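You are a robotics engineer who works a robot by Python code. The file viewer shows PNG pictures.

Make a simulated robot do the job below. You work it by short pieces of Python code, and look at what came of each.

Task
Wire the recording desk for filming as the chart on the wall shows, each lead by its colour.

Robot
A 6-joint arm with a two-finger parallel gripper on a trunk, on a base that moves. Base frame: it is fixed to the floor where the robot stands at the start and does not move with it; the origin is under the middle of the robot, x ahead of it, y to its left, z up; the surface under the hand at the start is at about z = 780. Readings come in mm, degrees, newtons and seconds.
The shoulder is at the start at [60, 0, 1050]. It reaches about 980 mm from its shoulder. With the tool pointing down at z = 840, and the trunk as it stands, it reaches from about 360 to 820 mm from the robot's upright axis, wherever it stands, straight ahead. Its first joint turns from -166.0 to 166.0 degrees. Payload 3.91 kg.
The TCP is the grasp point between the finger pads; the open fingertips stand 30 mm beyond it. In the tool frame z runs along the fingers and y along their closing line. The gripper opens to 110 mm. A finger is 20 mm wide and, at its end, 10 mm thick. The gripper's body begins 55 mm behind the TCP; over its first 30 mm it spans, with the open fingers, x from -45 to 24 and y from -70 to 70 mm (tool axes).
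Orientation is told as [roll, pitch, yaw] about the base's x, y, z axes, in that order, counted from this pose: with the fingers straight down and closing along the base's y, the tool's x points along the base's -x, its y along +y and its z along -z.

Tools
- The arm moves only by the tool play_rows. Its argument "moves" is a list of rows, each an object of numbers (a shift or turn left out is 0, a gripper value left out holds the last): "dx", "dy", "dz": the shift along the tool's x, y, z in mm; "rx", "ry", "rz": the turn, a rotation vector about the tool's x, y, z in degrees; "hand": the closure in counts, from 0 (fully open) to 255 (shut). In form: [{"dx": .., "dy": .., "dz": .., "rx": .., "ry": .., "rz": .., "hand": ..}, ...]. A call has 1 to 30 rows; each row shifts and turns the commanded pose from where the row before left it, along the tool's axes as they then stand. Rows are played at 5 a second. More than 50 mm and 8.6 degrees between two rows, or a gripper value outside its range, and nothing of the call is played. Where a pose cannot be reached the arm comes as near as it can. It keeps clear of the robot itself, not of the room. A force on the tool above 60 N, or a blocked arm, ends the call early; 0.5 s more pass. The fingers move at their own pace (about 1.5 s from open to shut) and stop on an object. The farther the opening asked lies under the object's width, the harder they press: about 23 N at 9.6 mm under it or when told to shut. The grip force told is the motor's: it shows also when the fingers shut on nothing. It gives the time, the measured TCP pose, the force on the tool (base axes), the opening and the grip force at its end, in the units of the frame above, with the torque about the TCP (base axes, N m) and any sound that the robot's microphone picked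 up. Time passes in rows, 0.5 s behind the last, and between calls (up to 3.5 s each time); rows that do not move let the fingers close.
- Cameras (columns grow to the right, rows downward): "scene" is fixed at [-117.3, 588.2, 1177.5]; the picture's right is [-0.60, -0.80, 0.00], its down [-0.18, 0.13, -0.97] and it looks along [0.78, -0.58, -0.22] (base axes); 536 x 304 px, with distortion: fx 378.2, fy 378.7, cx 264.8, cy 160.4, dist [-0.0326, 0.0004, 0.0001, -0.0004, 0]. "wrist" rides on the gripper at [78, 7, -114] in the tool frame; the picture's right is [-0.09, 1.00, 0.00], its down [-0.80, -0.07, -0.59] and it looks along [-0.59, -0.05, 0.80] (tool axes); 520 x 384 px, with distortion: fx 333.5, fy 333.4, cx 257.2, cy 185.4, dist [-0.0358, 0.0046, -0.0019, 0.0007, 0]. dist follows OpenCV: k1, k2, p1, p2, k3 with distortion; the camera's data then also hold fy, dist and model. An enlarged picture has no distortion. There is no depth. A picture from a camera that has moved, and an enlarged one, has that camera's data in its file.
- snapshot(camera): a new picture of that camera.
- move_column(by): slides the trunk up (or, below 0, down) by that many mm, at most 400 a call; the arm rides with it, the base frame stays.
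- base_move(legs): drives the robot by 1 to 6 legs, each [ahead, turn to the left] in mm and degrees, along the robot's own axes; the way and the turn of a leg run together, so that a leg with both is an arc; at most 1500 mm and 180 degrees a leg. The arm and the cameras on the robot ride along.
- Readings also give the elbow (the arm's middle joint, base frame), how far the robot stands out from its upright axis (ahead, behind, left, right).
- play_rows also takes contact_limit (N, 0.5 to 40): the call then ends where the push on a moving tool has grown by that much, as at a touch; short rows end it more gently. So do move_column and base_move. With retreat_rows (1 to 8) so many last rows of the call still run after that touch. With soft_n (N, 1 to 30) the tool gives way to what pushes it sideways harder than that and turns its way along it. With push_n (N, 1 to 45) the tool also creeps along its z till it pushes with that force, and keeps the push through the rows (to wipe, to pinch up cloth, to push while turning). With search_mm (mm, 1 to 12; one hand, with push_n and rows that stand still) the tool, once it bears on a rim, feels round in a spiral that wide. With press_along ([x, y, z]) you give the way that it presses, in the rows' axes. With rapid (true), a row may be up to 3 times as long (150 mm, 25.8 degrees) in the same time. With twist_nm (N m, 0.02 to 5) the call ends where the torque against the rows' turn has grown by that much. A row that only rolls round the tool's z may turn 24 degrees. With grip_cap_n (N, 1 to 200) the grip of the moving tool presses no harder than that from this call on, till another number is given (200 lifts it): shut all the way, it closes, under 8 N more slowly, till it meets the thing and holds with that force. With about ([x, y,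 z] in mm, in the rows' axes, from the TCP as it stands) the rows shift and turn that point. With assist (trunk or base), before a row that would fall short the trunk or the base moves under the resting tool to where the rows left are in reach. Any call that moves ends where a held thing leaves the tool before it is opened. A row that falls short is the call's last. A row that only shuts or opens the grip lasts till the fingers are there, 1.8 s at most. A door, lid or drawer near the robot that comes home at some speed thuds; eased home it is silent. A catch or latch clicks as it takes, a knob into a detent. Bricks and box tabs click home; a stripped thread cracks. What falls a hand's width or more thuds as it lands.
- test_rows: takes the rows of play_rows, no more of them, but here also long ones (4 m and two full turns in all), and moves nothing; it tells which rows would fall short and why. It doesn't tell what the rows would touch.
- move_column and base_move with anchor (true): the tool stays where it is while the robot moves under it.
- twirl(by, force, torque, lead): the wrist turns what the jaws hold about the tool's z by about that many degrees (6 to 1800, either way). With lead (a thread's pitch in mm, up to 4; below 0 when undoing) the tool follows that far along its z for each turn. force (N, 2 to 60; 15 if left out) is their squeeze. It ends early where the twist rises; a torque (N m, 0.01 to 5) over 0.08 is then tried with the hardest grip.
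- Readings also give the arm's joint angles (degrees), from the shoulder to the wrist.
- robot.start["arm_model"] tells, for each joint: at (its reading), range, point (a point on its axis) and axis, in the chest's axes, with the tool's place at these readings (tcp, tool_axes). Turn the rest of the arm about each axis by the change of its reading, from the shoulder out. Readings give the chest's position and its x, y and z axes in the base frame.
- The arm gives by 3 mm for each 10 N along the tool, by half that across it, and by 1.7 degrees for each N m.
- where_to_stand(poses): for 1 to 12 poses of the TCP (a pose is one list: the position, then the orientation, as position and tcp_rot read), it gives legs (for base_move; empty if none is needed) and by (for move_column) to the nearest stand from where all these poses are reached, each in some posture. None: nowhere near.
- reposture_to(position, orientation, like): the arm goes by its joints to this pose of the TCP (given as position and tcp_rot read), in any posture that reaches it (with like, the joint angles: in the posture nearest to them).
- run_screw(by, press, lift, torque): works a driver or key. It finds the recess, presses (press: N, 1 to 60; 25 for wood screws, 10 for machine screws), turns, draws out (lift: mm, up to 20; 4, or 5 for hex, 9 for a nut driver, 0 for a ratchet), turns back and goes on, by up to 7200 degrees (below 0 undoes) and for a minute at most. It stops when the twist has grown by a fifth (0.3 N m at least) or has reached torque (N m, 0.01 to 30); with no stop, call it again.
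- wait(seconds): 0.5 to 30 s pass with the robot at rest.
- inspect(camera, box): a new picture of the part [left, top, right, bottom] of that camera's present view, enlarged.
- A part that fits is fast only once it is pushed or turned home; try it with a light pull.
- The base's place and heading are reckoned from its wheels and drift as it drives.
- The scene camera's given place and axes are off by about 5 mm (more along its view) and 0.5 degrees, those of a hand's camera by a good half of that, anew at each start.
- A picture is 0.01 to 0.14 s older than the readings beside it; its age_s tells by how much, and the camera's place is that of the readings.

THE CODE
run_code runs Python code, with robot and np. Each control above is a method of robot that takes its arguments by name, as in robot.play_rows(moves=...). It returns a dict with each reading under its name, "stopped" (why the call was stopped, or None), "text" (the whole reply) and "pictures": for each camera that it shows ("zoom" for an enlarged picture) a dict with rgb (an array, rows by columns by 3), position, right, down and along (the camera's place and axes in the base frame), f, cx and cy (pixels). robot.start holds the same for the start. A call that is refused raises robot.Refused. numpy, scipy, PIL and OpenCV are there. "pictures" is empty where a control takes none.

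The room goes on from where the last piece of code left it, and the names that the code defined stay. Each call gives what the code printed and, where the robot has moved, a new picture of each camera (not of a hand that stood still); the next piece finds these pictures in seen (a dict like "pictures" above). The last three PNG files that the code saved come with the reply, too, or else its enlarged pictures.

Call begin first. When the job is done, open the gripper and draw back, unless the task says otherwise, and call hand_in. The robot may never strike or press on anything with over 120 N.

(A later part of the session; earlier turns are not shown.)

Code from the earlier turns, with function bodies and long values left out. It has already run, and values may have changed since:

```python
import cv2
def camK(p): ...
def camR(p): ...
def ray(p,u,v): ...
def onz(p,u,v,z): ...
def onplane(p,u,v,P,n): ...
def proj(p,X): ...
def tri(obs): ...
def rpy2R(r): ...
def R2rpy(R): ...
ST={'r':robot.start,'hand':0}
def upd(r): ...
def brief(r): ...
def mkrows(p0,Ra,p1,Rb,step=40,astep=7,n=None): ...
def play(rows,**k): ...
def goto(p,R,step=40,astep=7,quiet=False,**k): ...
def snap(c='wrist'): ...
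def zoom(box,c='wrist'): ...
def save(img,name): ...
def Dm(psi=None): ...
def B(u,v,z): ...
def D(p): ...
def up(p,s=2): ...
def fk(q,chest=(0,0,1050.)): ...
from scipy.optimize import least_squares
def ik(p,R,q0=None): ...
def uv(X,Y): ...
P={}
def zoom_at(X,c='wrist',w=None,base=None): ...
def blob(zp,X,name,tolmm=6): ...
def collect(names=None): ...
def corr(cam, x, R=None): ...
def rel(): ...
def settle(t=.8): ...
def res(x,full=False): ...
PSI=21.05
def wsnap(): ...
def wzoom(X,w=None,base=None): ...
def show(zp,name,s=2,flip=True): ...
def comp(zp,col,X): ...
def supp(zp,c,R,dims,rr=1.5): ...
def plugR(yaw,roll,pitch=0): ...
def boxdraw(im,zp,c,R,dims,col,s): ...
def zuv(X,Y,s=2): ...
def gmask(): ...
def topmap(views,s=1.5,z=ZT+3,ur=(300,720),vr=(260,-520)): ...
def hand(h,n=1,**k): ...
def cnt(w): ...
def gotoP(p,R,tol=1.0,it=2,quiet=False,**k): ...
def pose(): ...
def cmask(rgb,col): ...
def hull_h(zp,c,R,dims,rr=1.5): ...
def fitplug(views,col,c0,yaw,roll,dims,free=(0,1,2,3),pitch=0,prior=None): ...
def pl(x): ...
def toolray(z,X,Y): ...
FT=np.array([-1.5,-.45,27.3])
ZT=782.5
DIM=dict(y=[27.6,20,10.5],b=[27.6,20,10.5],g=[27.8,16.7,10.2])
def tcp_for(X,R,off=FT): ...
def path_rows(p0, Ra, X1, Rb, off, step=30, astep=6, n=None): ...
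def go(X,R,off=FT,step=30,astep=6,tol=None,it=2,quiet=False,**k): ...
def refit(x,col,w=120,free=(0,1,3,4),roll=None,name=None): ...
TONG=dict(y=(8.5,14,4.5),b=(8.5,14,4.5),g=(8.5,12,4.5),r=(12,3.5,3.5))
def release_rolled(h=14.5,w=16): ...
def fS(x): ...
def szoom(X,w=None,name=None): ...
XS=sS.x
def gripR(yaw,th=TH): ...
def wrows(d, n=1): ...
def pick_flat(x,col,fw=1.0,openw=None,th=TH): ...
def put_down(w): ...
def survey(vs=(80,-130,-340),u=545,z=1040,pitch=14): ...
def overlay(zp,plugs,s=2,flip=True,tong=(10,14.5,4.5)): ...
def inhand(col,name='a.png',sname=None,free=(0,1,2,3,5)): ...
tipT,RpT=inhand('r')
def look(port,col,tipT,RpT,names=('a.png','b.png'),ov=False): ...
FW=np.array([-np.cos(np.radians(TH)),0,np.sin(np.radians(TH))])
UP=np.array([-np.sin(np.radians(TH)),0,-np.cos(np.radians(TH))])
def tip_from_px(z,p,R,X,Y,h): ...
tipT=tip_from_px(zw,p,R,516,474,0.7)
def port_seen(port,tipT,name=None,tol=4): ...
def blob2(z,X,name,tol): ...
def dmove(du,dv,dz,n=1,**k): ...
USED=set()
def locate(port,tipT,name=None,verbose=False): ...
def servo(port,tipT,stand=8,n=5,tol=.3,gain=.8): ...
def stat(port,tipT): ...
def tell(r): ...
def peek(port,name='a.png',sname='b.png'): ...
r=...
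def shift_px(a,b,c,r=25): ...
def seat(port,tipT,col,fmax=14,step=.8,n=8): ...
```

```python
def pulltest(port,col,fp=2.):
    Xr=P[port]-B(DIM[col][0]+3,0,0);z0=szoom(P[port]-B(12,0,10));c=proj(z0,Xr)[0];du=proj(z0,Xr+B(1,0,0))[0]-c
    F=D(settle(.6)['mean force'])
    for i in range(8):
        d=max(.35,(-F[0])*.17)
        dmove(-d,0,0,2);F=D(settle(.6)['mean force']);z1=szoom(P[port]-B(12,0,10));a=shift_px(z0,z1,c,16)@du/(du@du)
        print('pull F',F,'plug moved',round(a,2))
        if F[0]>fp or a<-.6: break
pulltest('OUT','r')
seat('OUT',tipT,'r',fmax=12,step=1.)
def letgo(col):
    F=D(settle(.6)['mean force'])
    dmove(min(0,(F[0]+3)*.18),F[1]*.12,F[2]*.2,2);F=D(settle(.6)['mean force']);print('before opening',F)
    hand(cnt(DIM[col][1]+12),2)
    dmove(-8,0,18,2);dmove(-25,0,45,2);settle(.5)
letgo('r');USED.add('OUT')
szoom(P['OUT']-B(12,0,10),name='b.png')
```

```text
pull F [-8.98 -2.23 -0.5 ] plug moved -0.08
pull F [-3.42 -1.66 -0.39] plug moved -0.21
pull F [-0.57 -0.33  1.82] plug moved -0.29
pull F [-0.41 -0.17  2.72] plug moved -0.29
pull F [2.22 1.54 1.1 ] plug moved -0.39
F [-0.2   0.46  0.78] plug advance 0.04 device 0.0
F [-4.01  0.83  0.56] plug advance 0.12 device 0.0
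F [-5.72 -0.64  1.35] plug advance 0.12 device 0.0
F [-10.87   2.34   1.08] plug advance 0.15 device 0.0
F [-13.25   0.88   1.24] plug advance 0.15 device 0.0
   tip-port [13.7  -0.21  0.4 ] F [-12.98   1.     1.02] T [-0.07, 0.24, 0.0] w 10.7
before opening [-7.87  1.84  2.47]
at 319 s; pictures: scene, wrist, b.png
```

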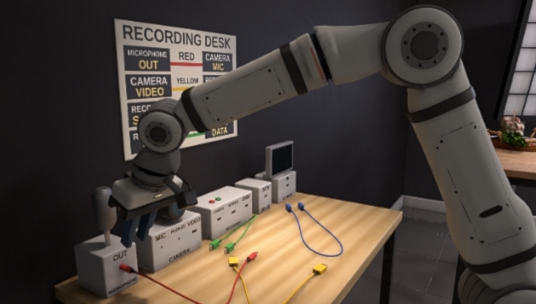

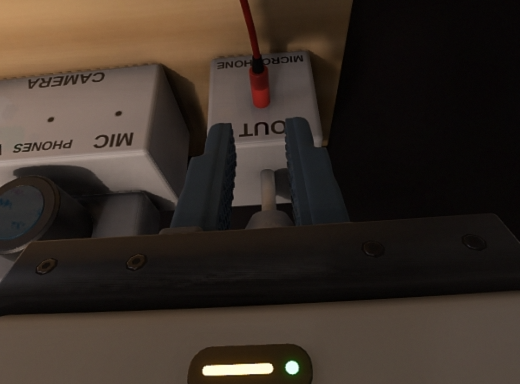

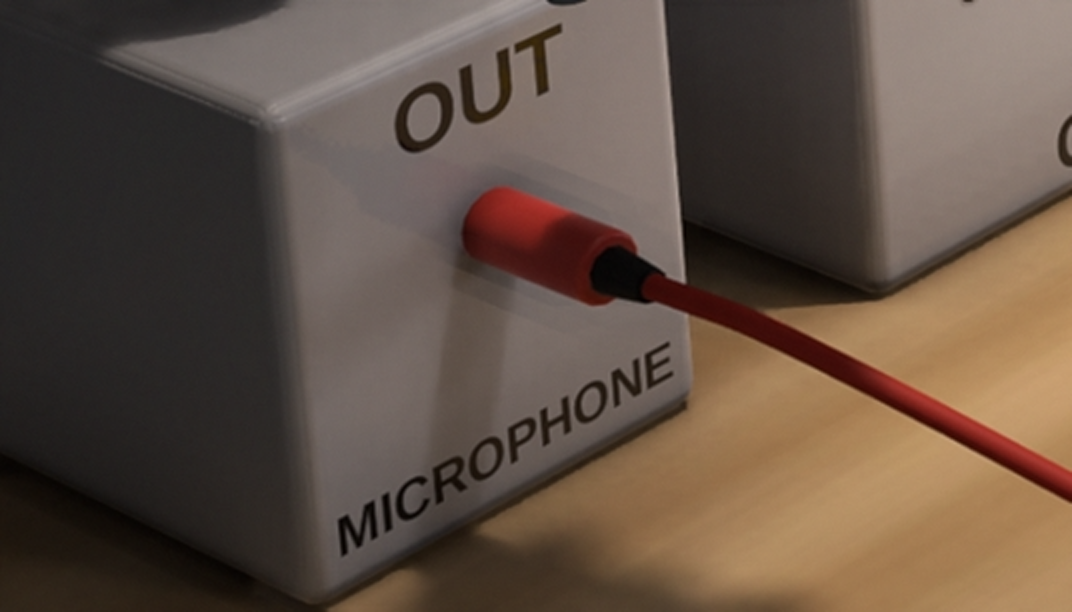

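```python
def scene_find(col,X,roll=0,yaw=0,w=None,name=None):
    z=szoom(X,w);c=comp(z,col,X);d=DIM[col];hh=d[1]/2 if (d[2]<0 or roll) else d[2]/2
    c0=onz(z,*((c.max(0)+c.min(0))/2),ZT+hh)
    x,e=fitplug([z],col,c0,yaw,roll,d,free=(0,1,3));print('scene fit',D(x[:3]),round(x[3]-PSI,1),e)
    if name: save(overlay(z,[pl(x)],tong=TONG[col],flip=False),name)
    return x
Sc=corr(snap('scene'),XS)
xr=scene_find('r',onz(Sc,253,257,788),yaw=PSI-70)
hand(cnt(45))
go(B(560,120,930),gripR(PSI),quiet=True)
go(np.r_[xr[:2],900],gripR(xr[3]),quiet=True)
go(np.r_[xr[:2],822],gripR(xr[3]))
xr=refit(xr,'r',free=(0,1,3),name='a.png')
```

```text
scene fit [537.08 -46.33 788.3 ] -85.3 0.1593833212806289
at [536.34 -47.66 820.16] [  0.   -24.78 -64.34] err [-0.74 -1.34 -1.84] F [-0.26 -0.34  0.3 ] w 45.6
plug [536.92 -46.49 788.3 ] yaw -64.9 (desk -86.0 ) roll 0.0 pitch 0.0 e 0.15
at 327 s; pictures: scene, wrist, a.png
```

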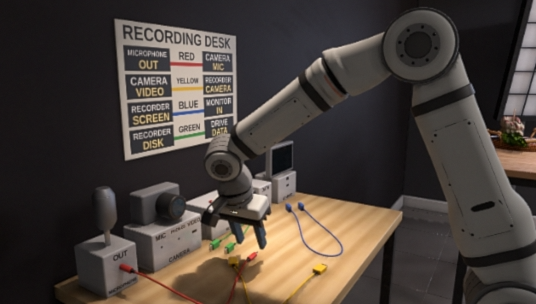

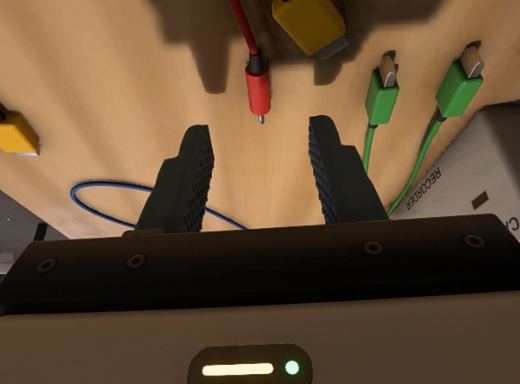

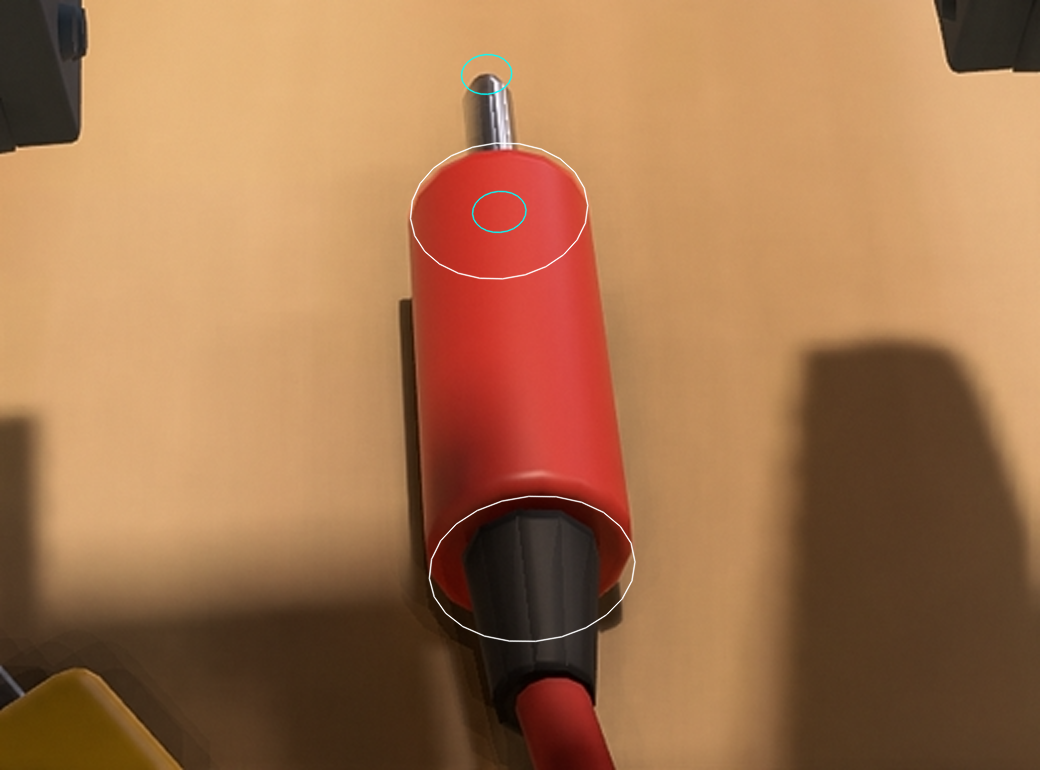

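```python
b=wsnap();z=wzoom(xr[:3],120,b);zs=szoom(xr[:3])
x,e=fitplug([z,zs],'r',xr[:3],xr[3],0,DIM['r'],free=(0,1,2,3,5,6));print(D(x[:3]),x[3:],e)
save(overlay(z,[pl(x)],tong=TONG['r']),'a.png');save(overlay(zs,[pl(x)],s=4,tong=TONG['r'],flip=False)[240:976,572:1572],'b.png')
```

```text
[536.94 -46.93 788.53] [-64.91   0.    -0.65  27.42  11.6   -1.  ] 0.16553240543759315
at 327 s; pictures: a.png, b.png
```

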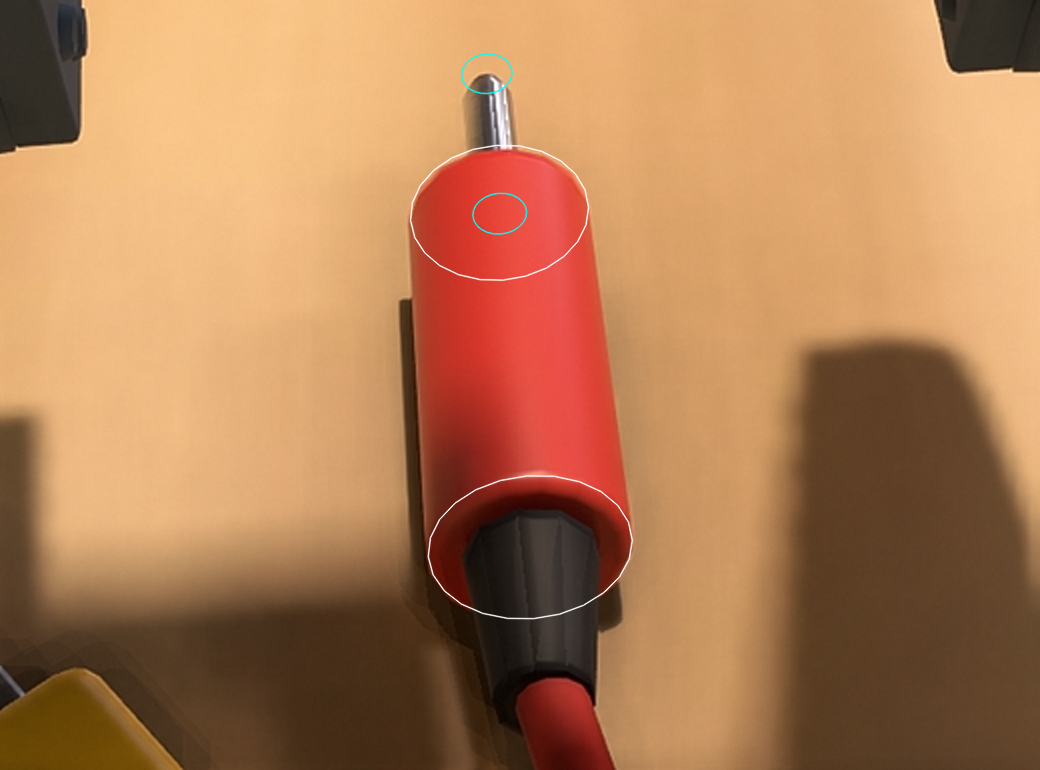

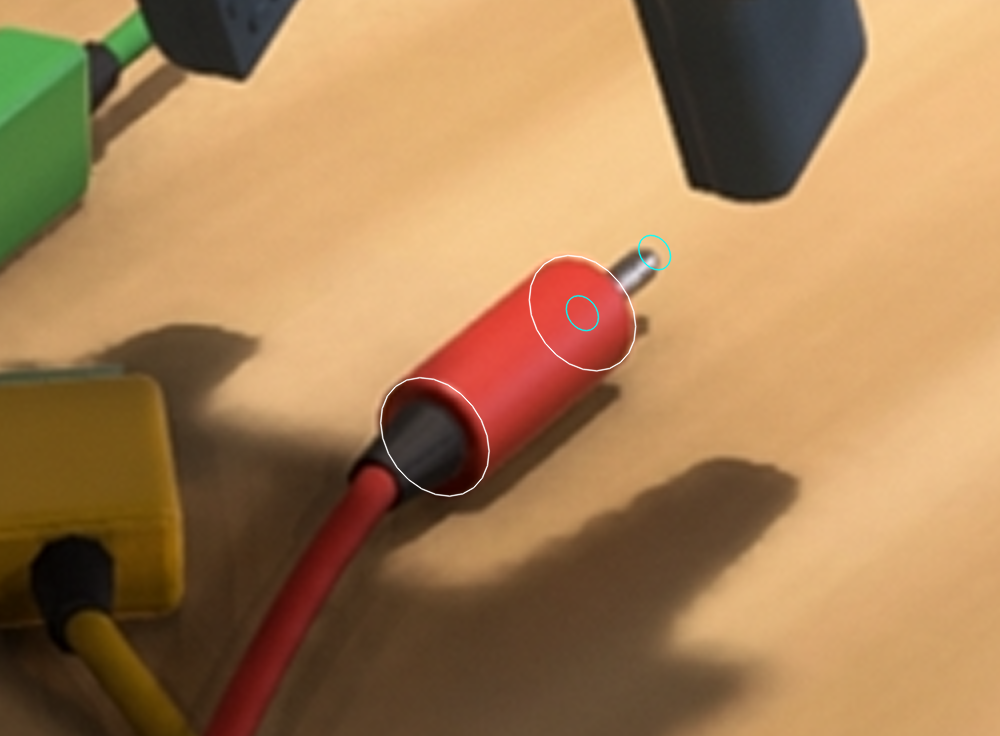

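```python
DIM['r']=[27.6,11.6,-1];TONG['r']=(13.2,3.5,3.5)
pick_flat(x,'r',fw=.5,openw=22)
p,R=pose();Xc=p+R@FT;hgrip=ZT+5.8-Xc[2];print('h',hgrip)
go(Xc+[0,0,60],R,quiet=True)
go(B(560,20,860),gripR(PSI-40),step=15,astep=4,quiet=True)
go(B(600,85,845),gripR(PSI),step=15,astep=4,quiet=True)
go(B(628,90.5,831),gripR(PSI),step=15,astep=4)
zw,zs,p,R=look('MIC','r',tipT,RpT);szoom(B(560,100,810),200,'c.png')
```

```text
at [537.72 -46.15 791.67] [  0.17 -24.92 -65.02] err [0.74 1.28 1.14] F [0.2  0.14 0.09] w 22.6
touch [537.3  -46.23 787.51] [-0.1, -0.3, -0.1]
t 337.5 pos [513.4, 160.2, 812.2] rot [0.1, -24.9, -65.0] F [-0.8, -0.1, 0.3] T [0.02, 0.03, 0.03] w 11.0 gf 22.9 stop None
grip at [537.36 -47.68 788.59]
h -0.29239224788102547
at [628.47  89.77 830.43] [ -0.09 -25.03  21.  ] err [ 0.47 -0.73 -0.57] F [ 0.15 -0.04 -0.31] w 11.0
tip-port [-18.38   0.01  -1.08]
at 347 s; pictures: scene, wrist, a.png, b.png, c.png
```

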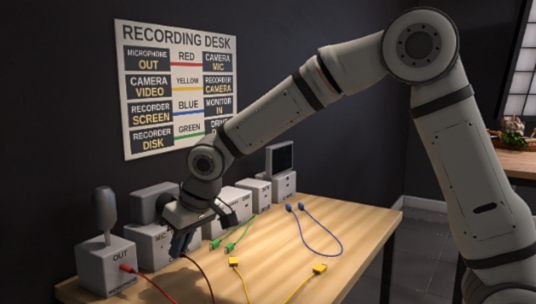

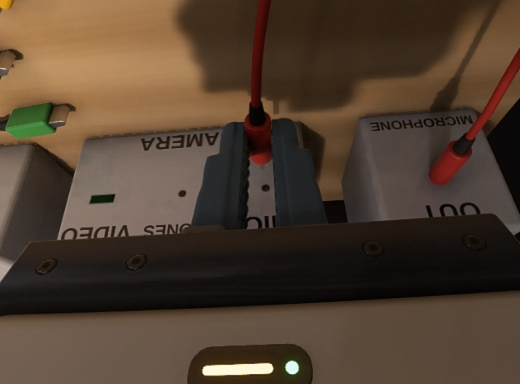

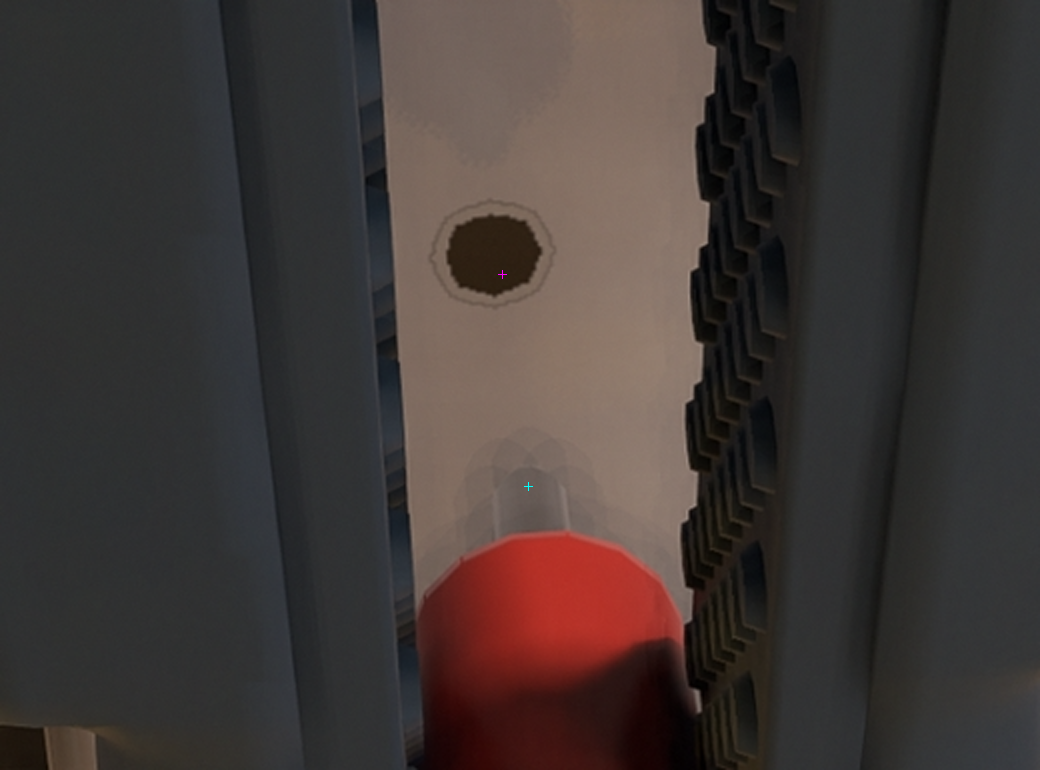

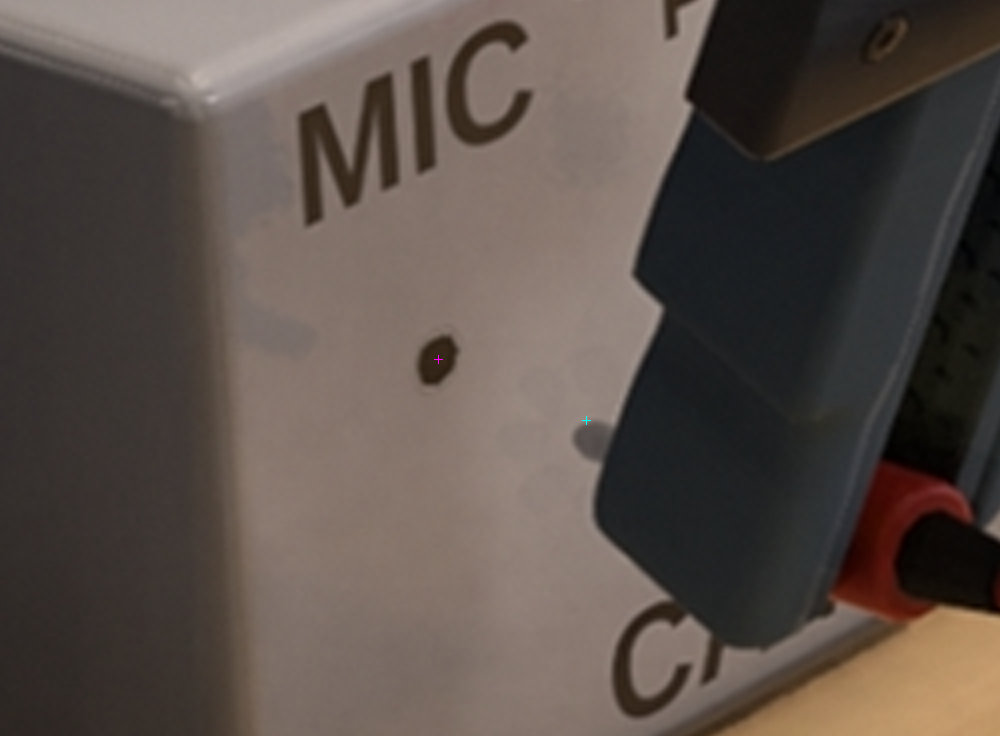

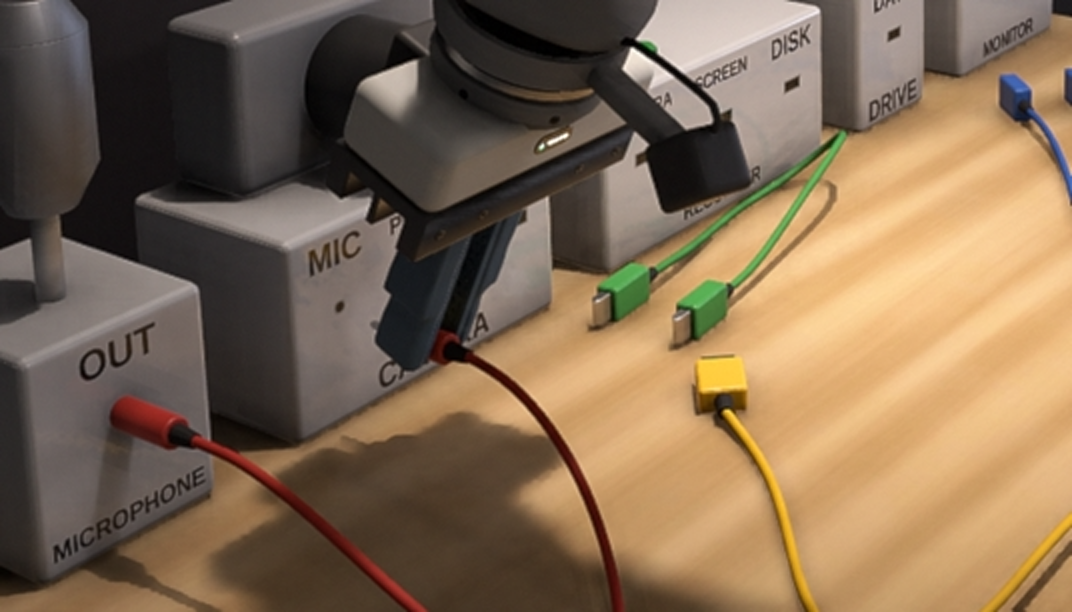

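```python
def refine_cam(port):
    b=wsnap();ob=[]
    for k in P:
        if k in USED: continue
        u,v=proj(b,P[k])[0]
        if not(20<u<500 and 15<v<218): continue
        z=wzoom(P[k],87,b)
        try: bl=blob2(z,P[k],k,4)
        except Exception: bl=None
        if bl is not None: ob.append((k,z,bl))
    def f(x):
        o=[]
        for k,z,bl in ob:
            c=corr(z,x);sg=.03 if k==port else .12
            o+=list((proj(c,P[k])[0]-bl)*np.dot(P[k]-c['position'],c['along'])/c['f']/sg)
        return np.r_[o,x[:3]/1.2,x[3:]/.12]
    s=least_squares(f,np.zeros(6));return s.x,[o[0] for o in ob]
def tip_tri(port,zw,zs,p,R,wpx,spx):
    x,ks=refine_cam(port);c=corr(zw,x)
    X,e=tri([(c,*zuv(*wpx)),(zs,(spx[0]+572+.5)/4-.5,(spx[1]+240+.5)/4-.5)])
    X0=zw['position']+camR(zw)@np.linalg.inv(camR(c))@(X-c['position'])
    T=R.T@(X0-p);print('tip',T,'fw',round((T-FT)@FW,2),'up',round((T-FT)@UP,2),'miss',e,ks,'port-tip',D(P[port]-X));return T
tipT=tip_tri('MIC',zw,zs,p,R,(530,481),(579,436))
e=servo('MIC',tipT,n=4,tol=.4)
```

```text
tip [-26.15  -0.98  38.88] fw 27.23 up -0.08 miss [0.1, 0.1] ['VIDEO', 'PHONES', 'MIC'] port-tip [16.66  0.61  3.12]
port-tip [16.64  0.61  3.1 ] ['VIDEO', 'PHONES', 'MIC']
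port-tip [ 8.24 -0.42 -1.42] ['VIDEO', 'PHONES', 'MIC']
port-tip [ 8.07 -0.42  0.09] ['VIDEO', 'PHONES', 'MIC']
port-tip [ 8.3   0.97 -0.64] ['VIDEO', 'PHONES', 'MIC']
port-tip [ 7.83 -0.43 -0.34] ['VIDEO', 'PHONES', 'MIC']
at 351 s; pictures: scene, wrist, a.png
```

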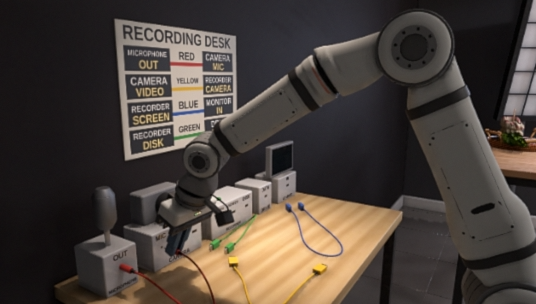

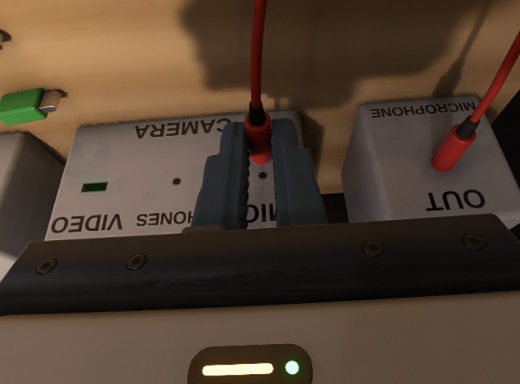

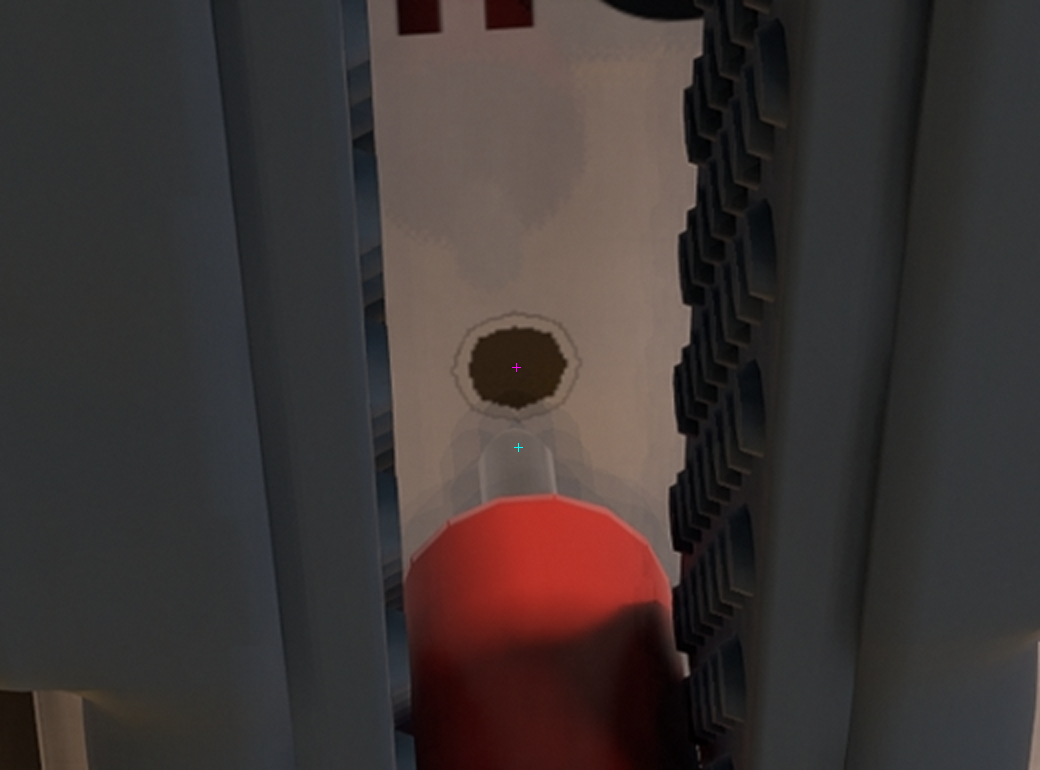

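```python
def feed(port,tipT,e,col):
    L=TONG[col][0]
    r=dmove(e[0]+2.5,e[1]*.6,e[2]*.6,14,contact_limit=5);F=D(settle(.6)['mean force']);p,R=pose();print('F',F,'tip',D(p+R@tipT-P[port]),r['stopped'] and 'STOP')
    if r['stopped'] or F[0]<-5.5: return False
    for i in range(8):
        r=dmove(2,np.clip(F[1]*.13,-.5,.5),np.clip(F[2]*.18,-.5,.5),3,contact_limit=12);F=D(settle(.6)['mean force']);p,R=pose();d=D(p+R@tipT-P[port]);print('F',F,'tip',d,r['stopped'] and 'STOP')
        if r['stopped'] or F[0]<-6.5 or d[0]>L-2: break
    return True
ok=feed('MIC',tipT,e,'r');peek('MIC')
```

```text
F [-0.54 -1.13 -0.3 ] tip [ 1.82  0.04 -0.25] None
F [-2.   -1.5   0.45] tip [ 3.16  0.23 -0.5 ] None
F [-1.19 -1.91  0.38] tip [5.98 0.98 0.1 ] None
F [-2.31 -0.04 -1.19] tip [6.5  0.22 0.12] None
F [-5.46 -3.25  0.46] tip [ 8.81 -0.92  0.38] None
F [-7.83 -2.64  0.71] tip [ 9.6  -0.43 -0.12] None
at 363 s; pictures: scene, wrist, a.png, b.png
```

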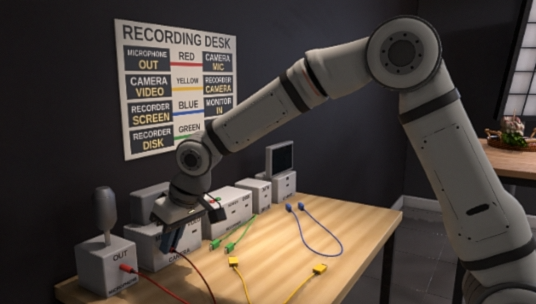

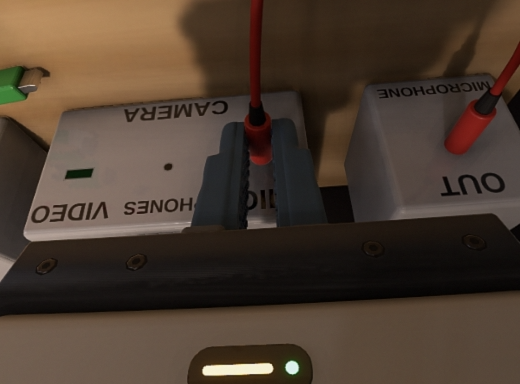

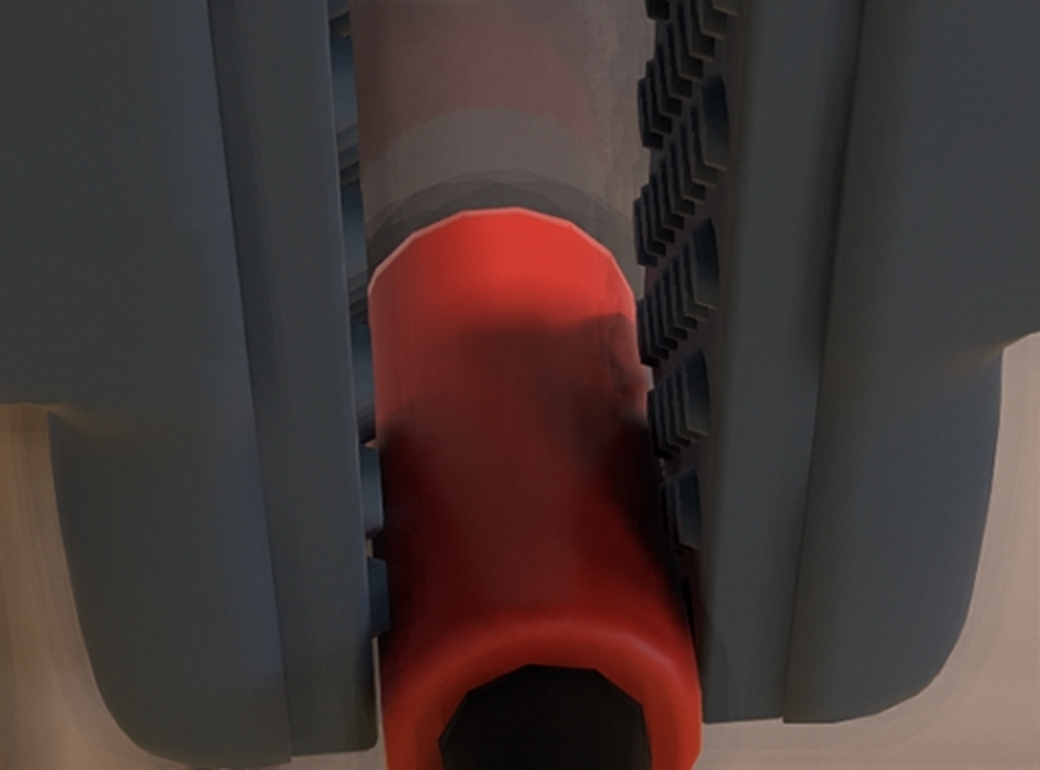

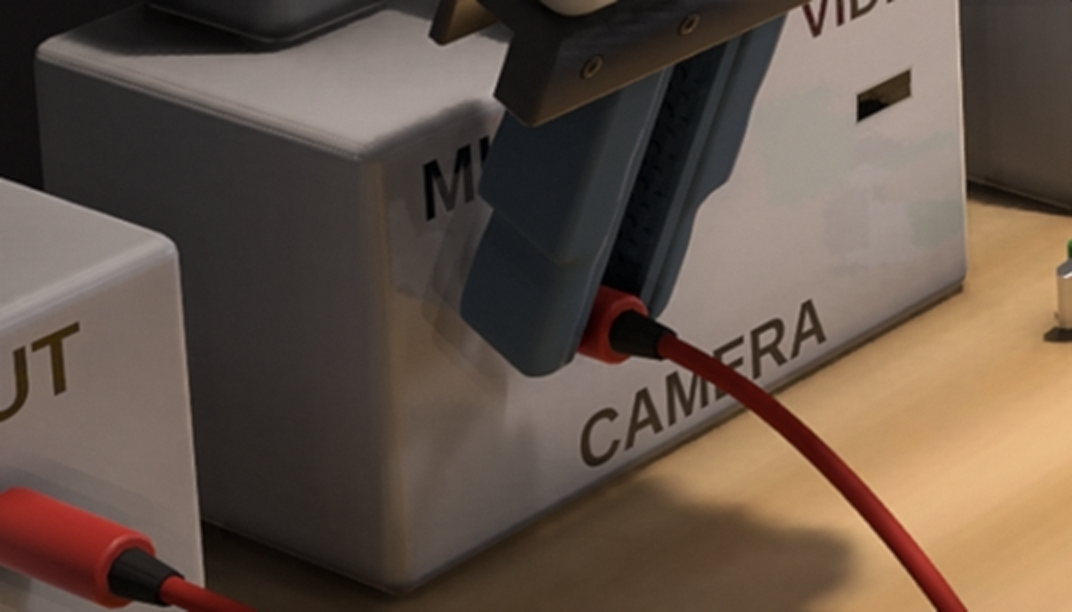

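```python
def seat(port,tipT,col,fmax=14,step=.8,n=10):
    Xr=P[port]-B(DIM[col][0]+3,0,0);Xd=P[port]+[0,0,-40]
    z0=szoom(P[port]-B(12,0,10));c=proj(z0,Xr)[0];du=proj(z0,Xr+B(1,0,0))[0]-c;cd=proj(z0,Xd)[0];cd[1]=min(cd[1],262)
    F=D(settle(.5)['mean force'])
    for i in range(n):
        r=dmove(step,np.clip(F[1]*.1,-.4,.4),np.clip(F[2]*.12,-.4,.4),2,contact_limit=fmax+4)
        if r['stopped'] or 'click' in r['text'] or 'sound' in r['text']: tell(r)
        r=settle(.6);F=D(r['mean force']);z1=szoom(P[port]-B(12,0,10))
        print('F',F,'T',D(r['ft_torque']),'plug advance',round(shift_px(z0,z1,c,16)@du/(du@du),2),'device',round(shift_px(z0,z1,cd,22)@du/(du@du),2))
        if F[0]<-fmax: break
    show(z1,'b.png',flip=False);stat(port,tipT)
seat('MIC',tipT,'r',fmax=15)
```

```text
F [-8.15 -2.82 -1.17] T [-0.07  0.25 -0.13] plug advance 0.18 device -0.18
F [-9.85 -0.79  0.51] T [-0.05  0.22 -0.05] plug advance 0.65 device -0.47
F [-8.02 -1.04  0.7 ] T [-0.03  0.21 -0.05] plug advance 1.7 device -1.01
F [-7.44  1.79  0.63] T [0.07 0.16 0.08] plug advance 2.57 device -2.42
F [-8.07 -0.6  -0.77] T [-0.02  0.22  0.03] plug advance 3.44 device -4.62
F [-8.23 -0.74 -0.84] T [ 0.    0.26 -0.06] plug advance 4.74 device -4.98
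F [-10.17  -0.23   0.88] T [-0.05  0.19 -0.03] plug advance 4.74 device -4.98
F [-12.2   -1.95   0.84] T [-0.02  0.24 -0.08] plug advance 4.74 device -4.98
F [-12.97   0.08   0.82] T [-0.02  0.3   0.03] plug advance 4.78 device -4.98
F [-13.38  -0.1   -0.98] T [0.01 0.31 0.02] plug advance 4.81 device -4.98
   tip-port [14.51 -0.28  0.46] F [-13.69   0.02  -1.09] T [-0.1, 0.32, -0.01] w 11.0
at 377 s; pictures: scene, wrist, b.png
```

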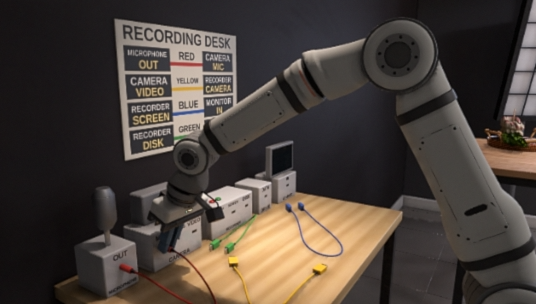

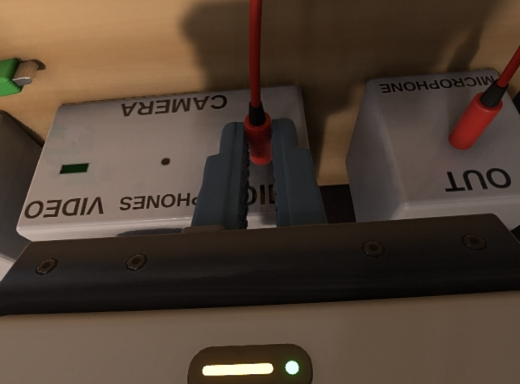

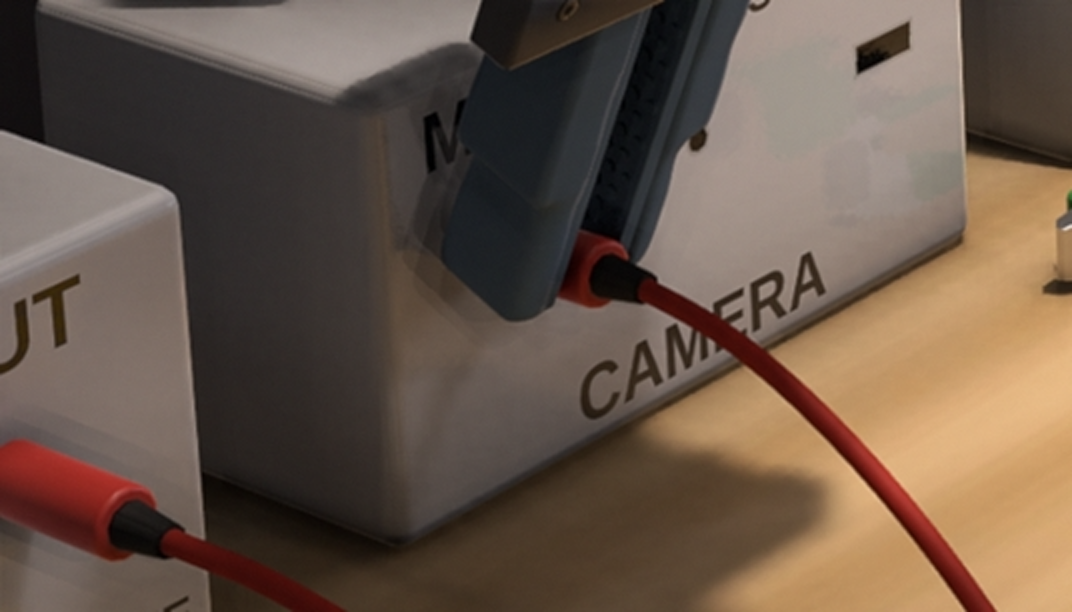

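```python
letgo('r');USED.add('MIC')
def check_ports(keys):
    for k in keys:
        z=szoom(P[k]);bl=blob(z,P[k],k,tolmm=5)
        print(k,None if bl is None else D(onplane(z,bl[0],bl[1],P[k],B(1,0,0))-P[k]))
go(B(590,60,930),gripR(PSI),quiet=True)
go(B(560,-330,930),gripR(PSI-20),quiet=True)
check_ports(['VIDEO','PHONES'])
szoom(B(660,140,825),100,name='b.png')
hand(cnt(80))
go(B(570,-345,860),[0,0,PSI-40],quiet=True)
b=wsnap();z=wzoom(B(605,-378,792),170,b);show(z,'a.png')
xb1=refit(np.r_[B(620,-362,792),PSI-40,90,0,DIM['b']],'b',free=(0,1,3,4,6,7,8));print(xb1[6:])
xb2=refit(np.r_[B(592,-394,792),PSI-40,90,0,DIM['b']],'b',free=(0,1,3,4,6,7,8));print(xb2[6:])
```

```text
before opening [-9.77 -0.64 -0.75]
VIDEO [-0.    0.28  0.02]
PHONES [ 0.   -0.03  0.07]
plug [ 618.73 -363.67  792.2 ] yaw -20.3 (desk -41.3 ) roll 90.0 pitch 0.0 e 0.06
[27.4  19.12 10.46]
plug [ 591.57 -393.05  792.2 ] yaw -19.4 (desk -40.5 ) roll 88.6 pitch 0.0 e 0.11
[24.94 25.73 10.01]
at 391 s; pictures: scene, wrist, b.png, a.png
```

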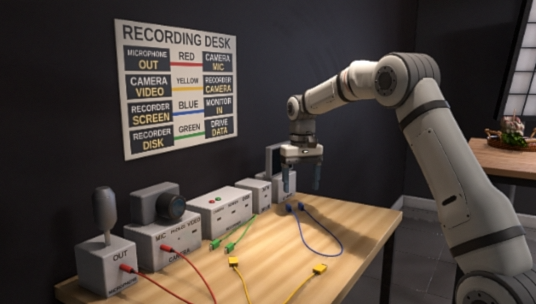

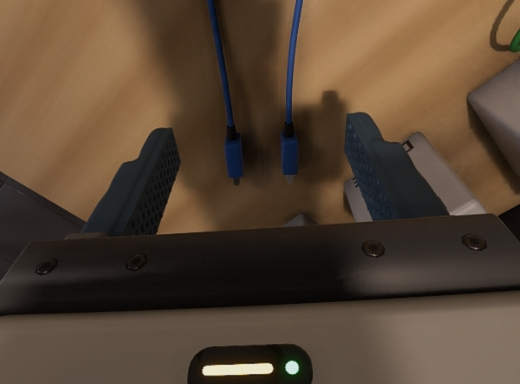

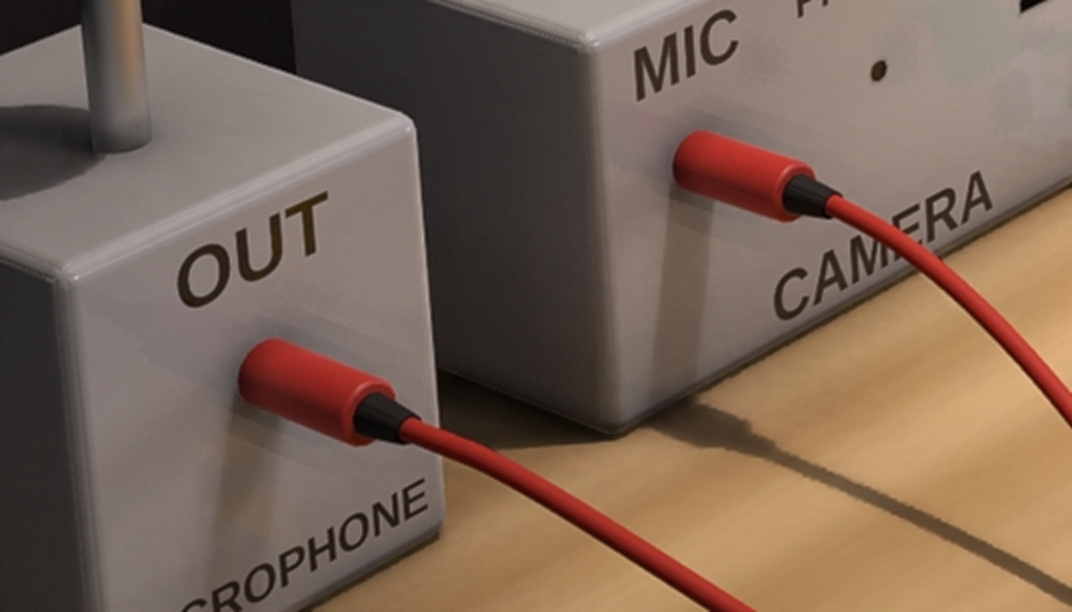

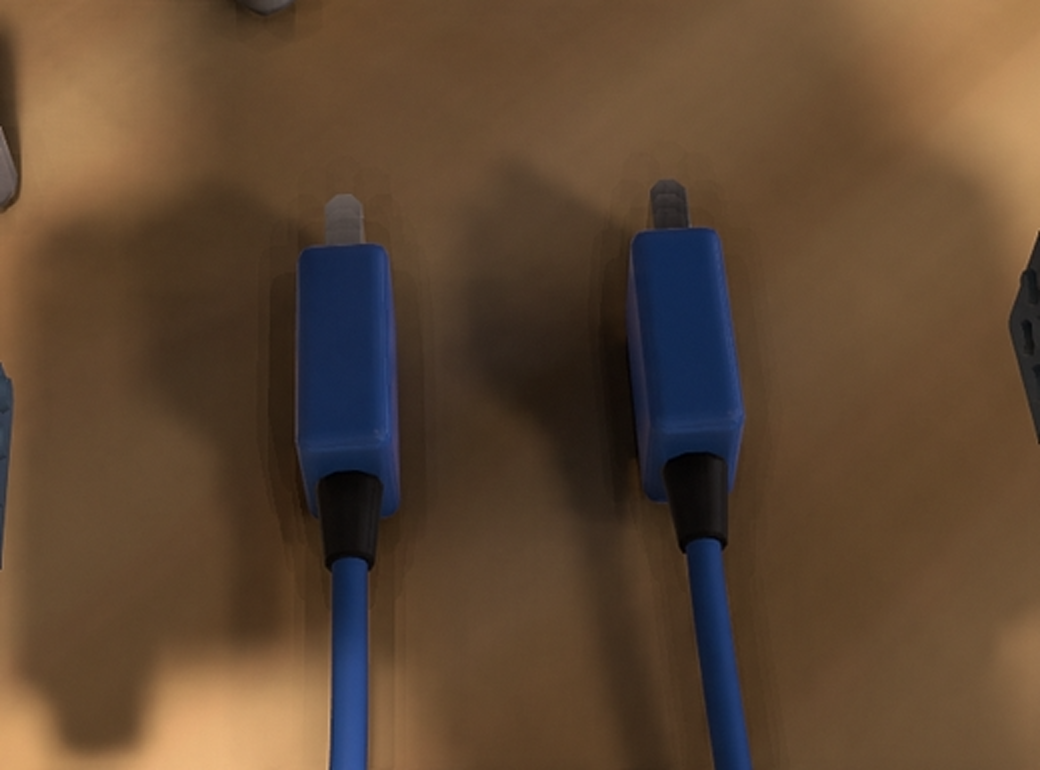

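```python
def pick_edge(x,col,flip=False):
    yaw=x[3]+(180 if flip else 0);hgt=DIM[col][1]
    X=np.r_[x[:2],ZT+hgt-10.];R=rpy2R([0,0,yaw])
    hand(cnt(26));go(X+[0,0,22],R,tol=1.5,it=1,quiet=True);go(X,R,tol=1.2,it=1,contact_limit=4)
    r=hand(255,3);brief(r)
xb2=refit(np.r_[xb2[:6],DIM['b']],'b',roll=90,free=(0,1,3))
xb1=refit(np.r_[xb1[:6],DIM['b']],'b',roll=90,free=(0,1,3))
Xp=B(560,-472,802)
print(ik(tcp_for(Xp,[-48,0,PSI]),[-48,0,PSI]))
pick_edge(xb2,'b')
p,R=pose();Xc=p+R@FT
go(Xc+[0,0,10],R,quiet=True)
go(Xp,[0,0,PSI-10],step=15,astep=4)
go(Xp,[-48,0,PSI-10],contact_limit=6)
szoom(B(520,-360,800),150,'b.png')
```

```text
plug [ 592.19 -393.62  792.2 ] yaw -20.8 (desk -41.8 ) roll 90.0 pitch 0.0 e 0.11
plug [ 618.61 -363.57  792.2 ] yaw -20.3 (desk -41.3 ) roll 90.0 pitch 0.0 e 0.07
(array([  7.93,  34.92,   0.  ,  93.26, -64.98,  45.84,  16.56]), np.float64(4.1261642255173214e-10))
at [ 592.03 -394.3   792.61] [  0.3    0.13 -20.88] err [-0.16 -0.68  0.71] F [ 0.2   0.32 -0.1 ] w 25.5
t 397.6 pos [693.1, -154.5, 820.3] rot [0.3, 0.1, -20.9] F [0.7, -1.1, -0.3] T [0.0, 0.0, 0.02] w 10.2 gf 22.6 stop None
at [ 558.52 -470.98  801.61] [-0.07  0.06 10.97] err [-1.48  1.02 -0.39] F [ 0.58 -0.27 -0.47] w 10.2
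at [ 562.   -471.79  802.45] [-47.82  -0.27  10.98] err [2.   0.21 0.45] F [-0.22 -0.   -0.09] w 10.2
at 404 s; pictures: scene, wrist, b.png
```

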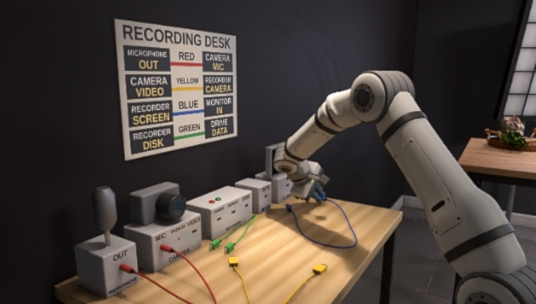

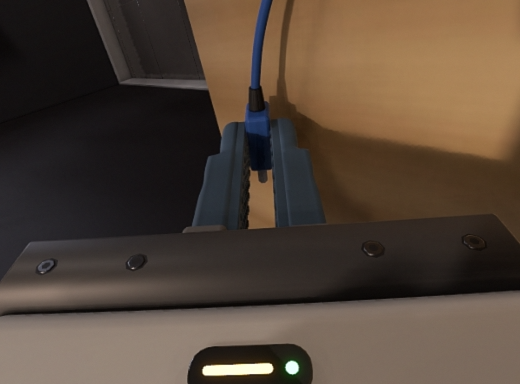

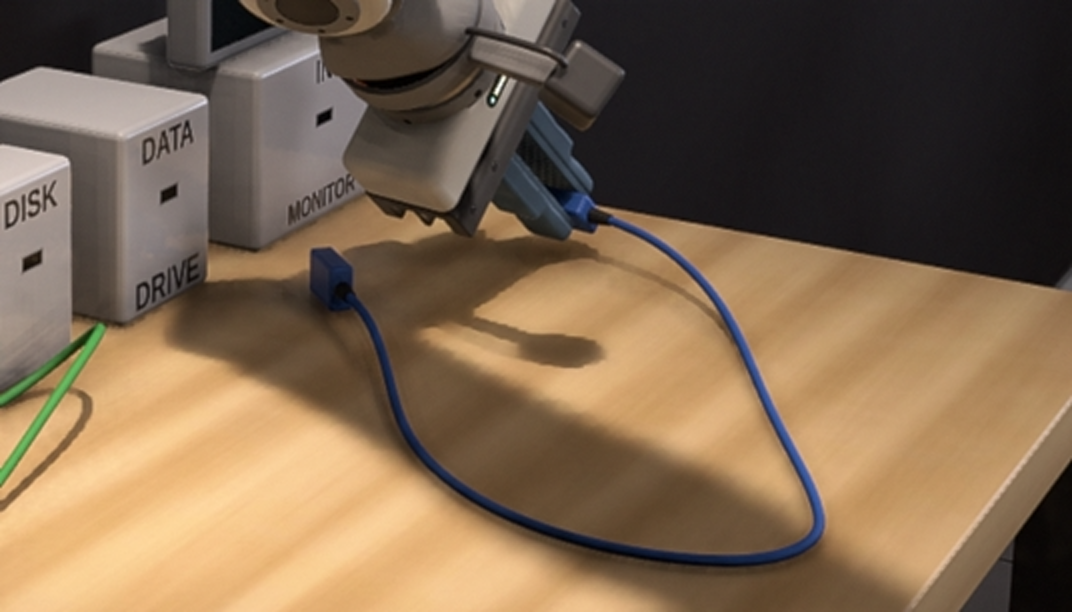

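```python
release_rolled()
go(B(560,-465,880),[0,0,PSI-10],quiet=True);hand(cnt(50))
go(B(555,-468,825),gripR(PSI-15),quiet=True)
b=wsnap();z=wzoom(B(560,-468,790),160,b);show(z,'a.png');szoom(B(570,-420,800),name='b.png')
```

```text
at [ 560.45 -472.35  798.14] [-47.84  -0.27  11.01] err [-1.55 -0.56  1.14] F [-0.37 -0.02  0.06] w 10.2
t 407.5 pos [680.5, -186.0, 844.3] rot [-48.1, 0.1, 11.0] F [0.2, 0.3, -0.4] T [0.03, -0.02, 0.01] w 16.0 gf 0.0 stop None
at 414 s; pictures: scene, wrist, a.png, b.png
```

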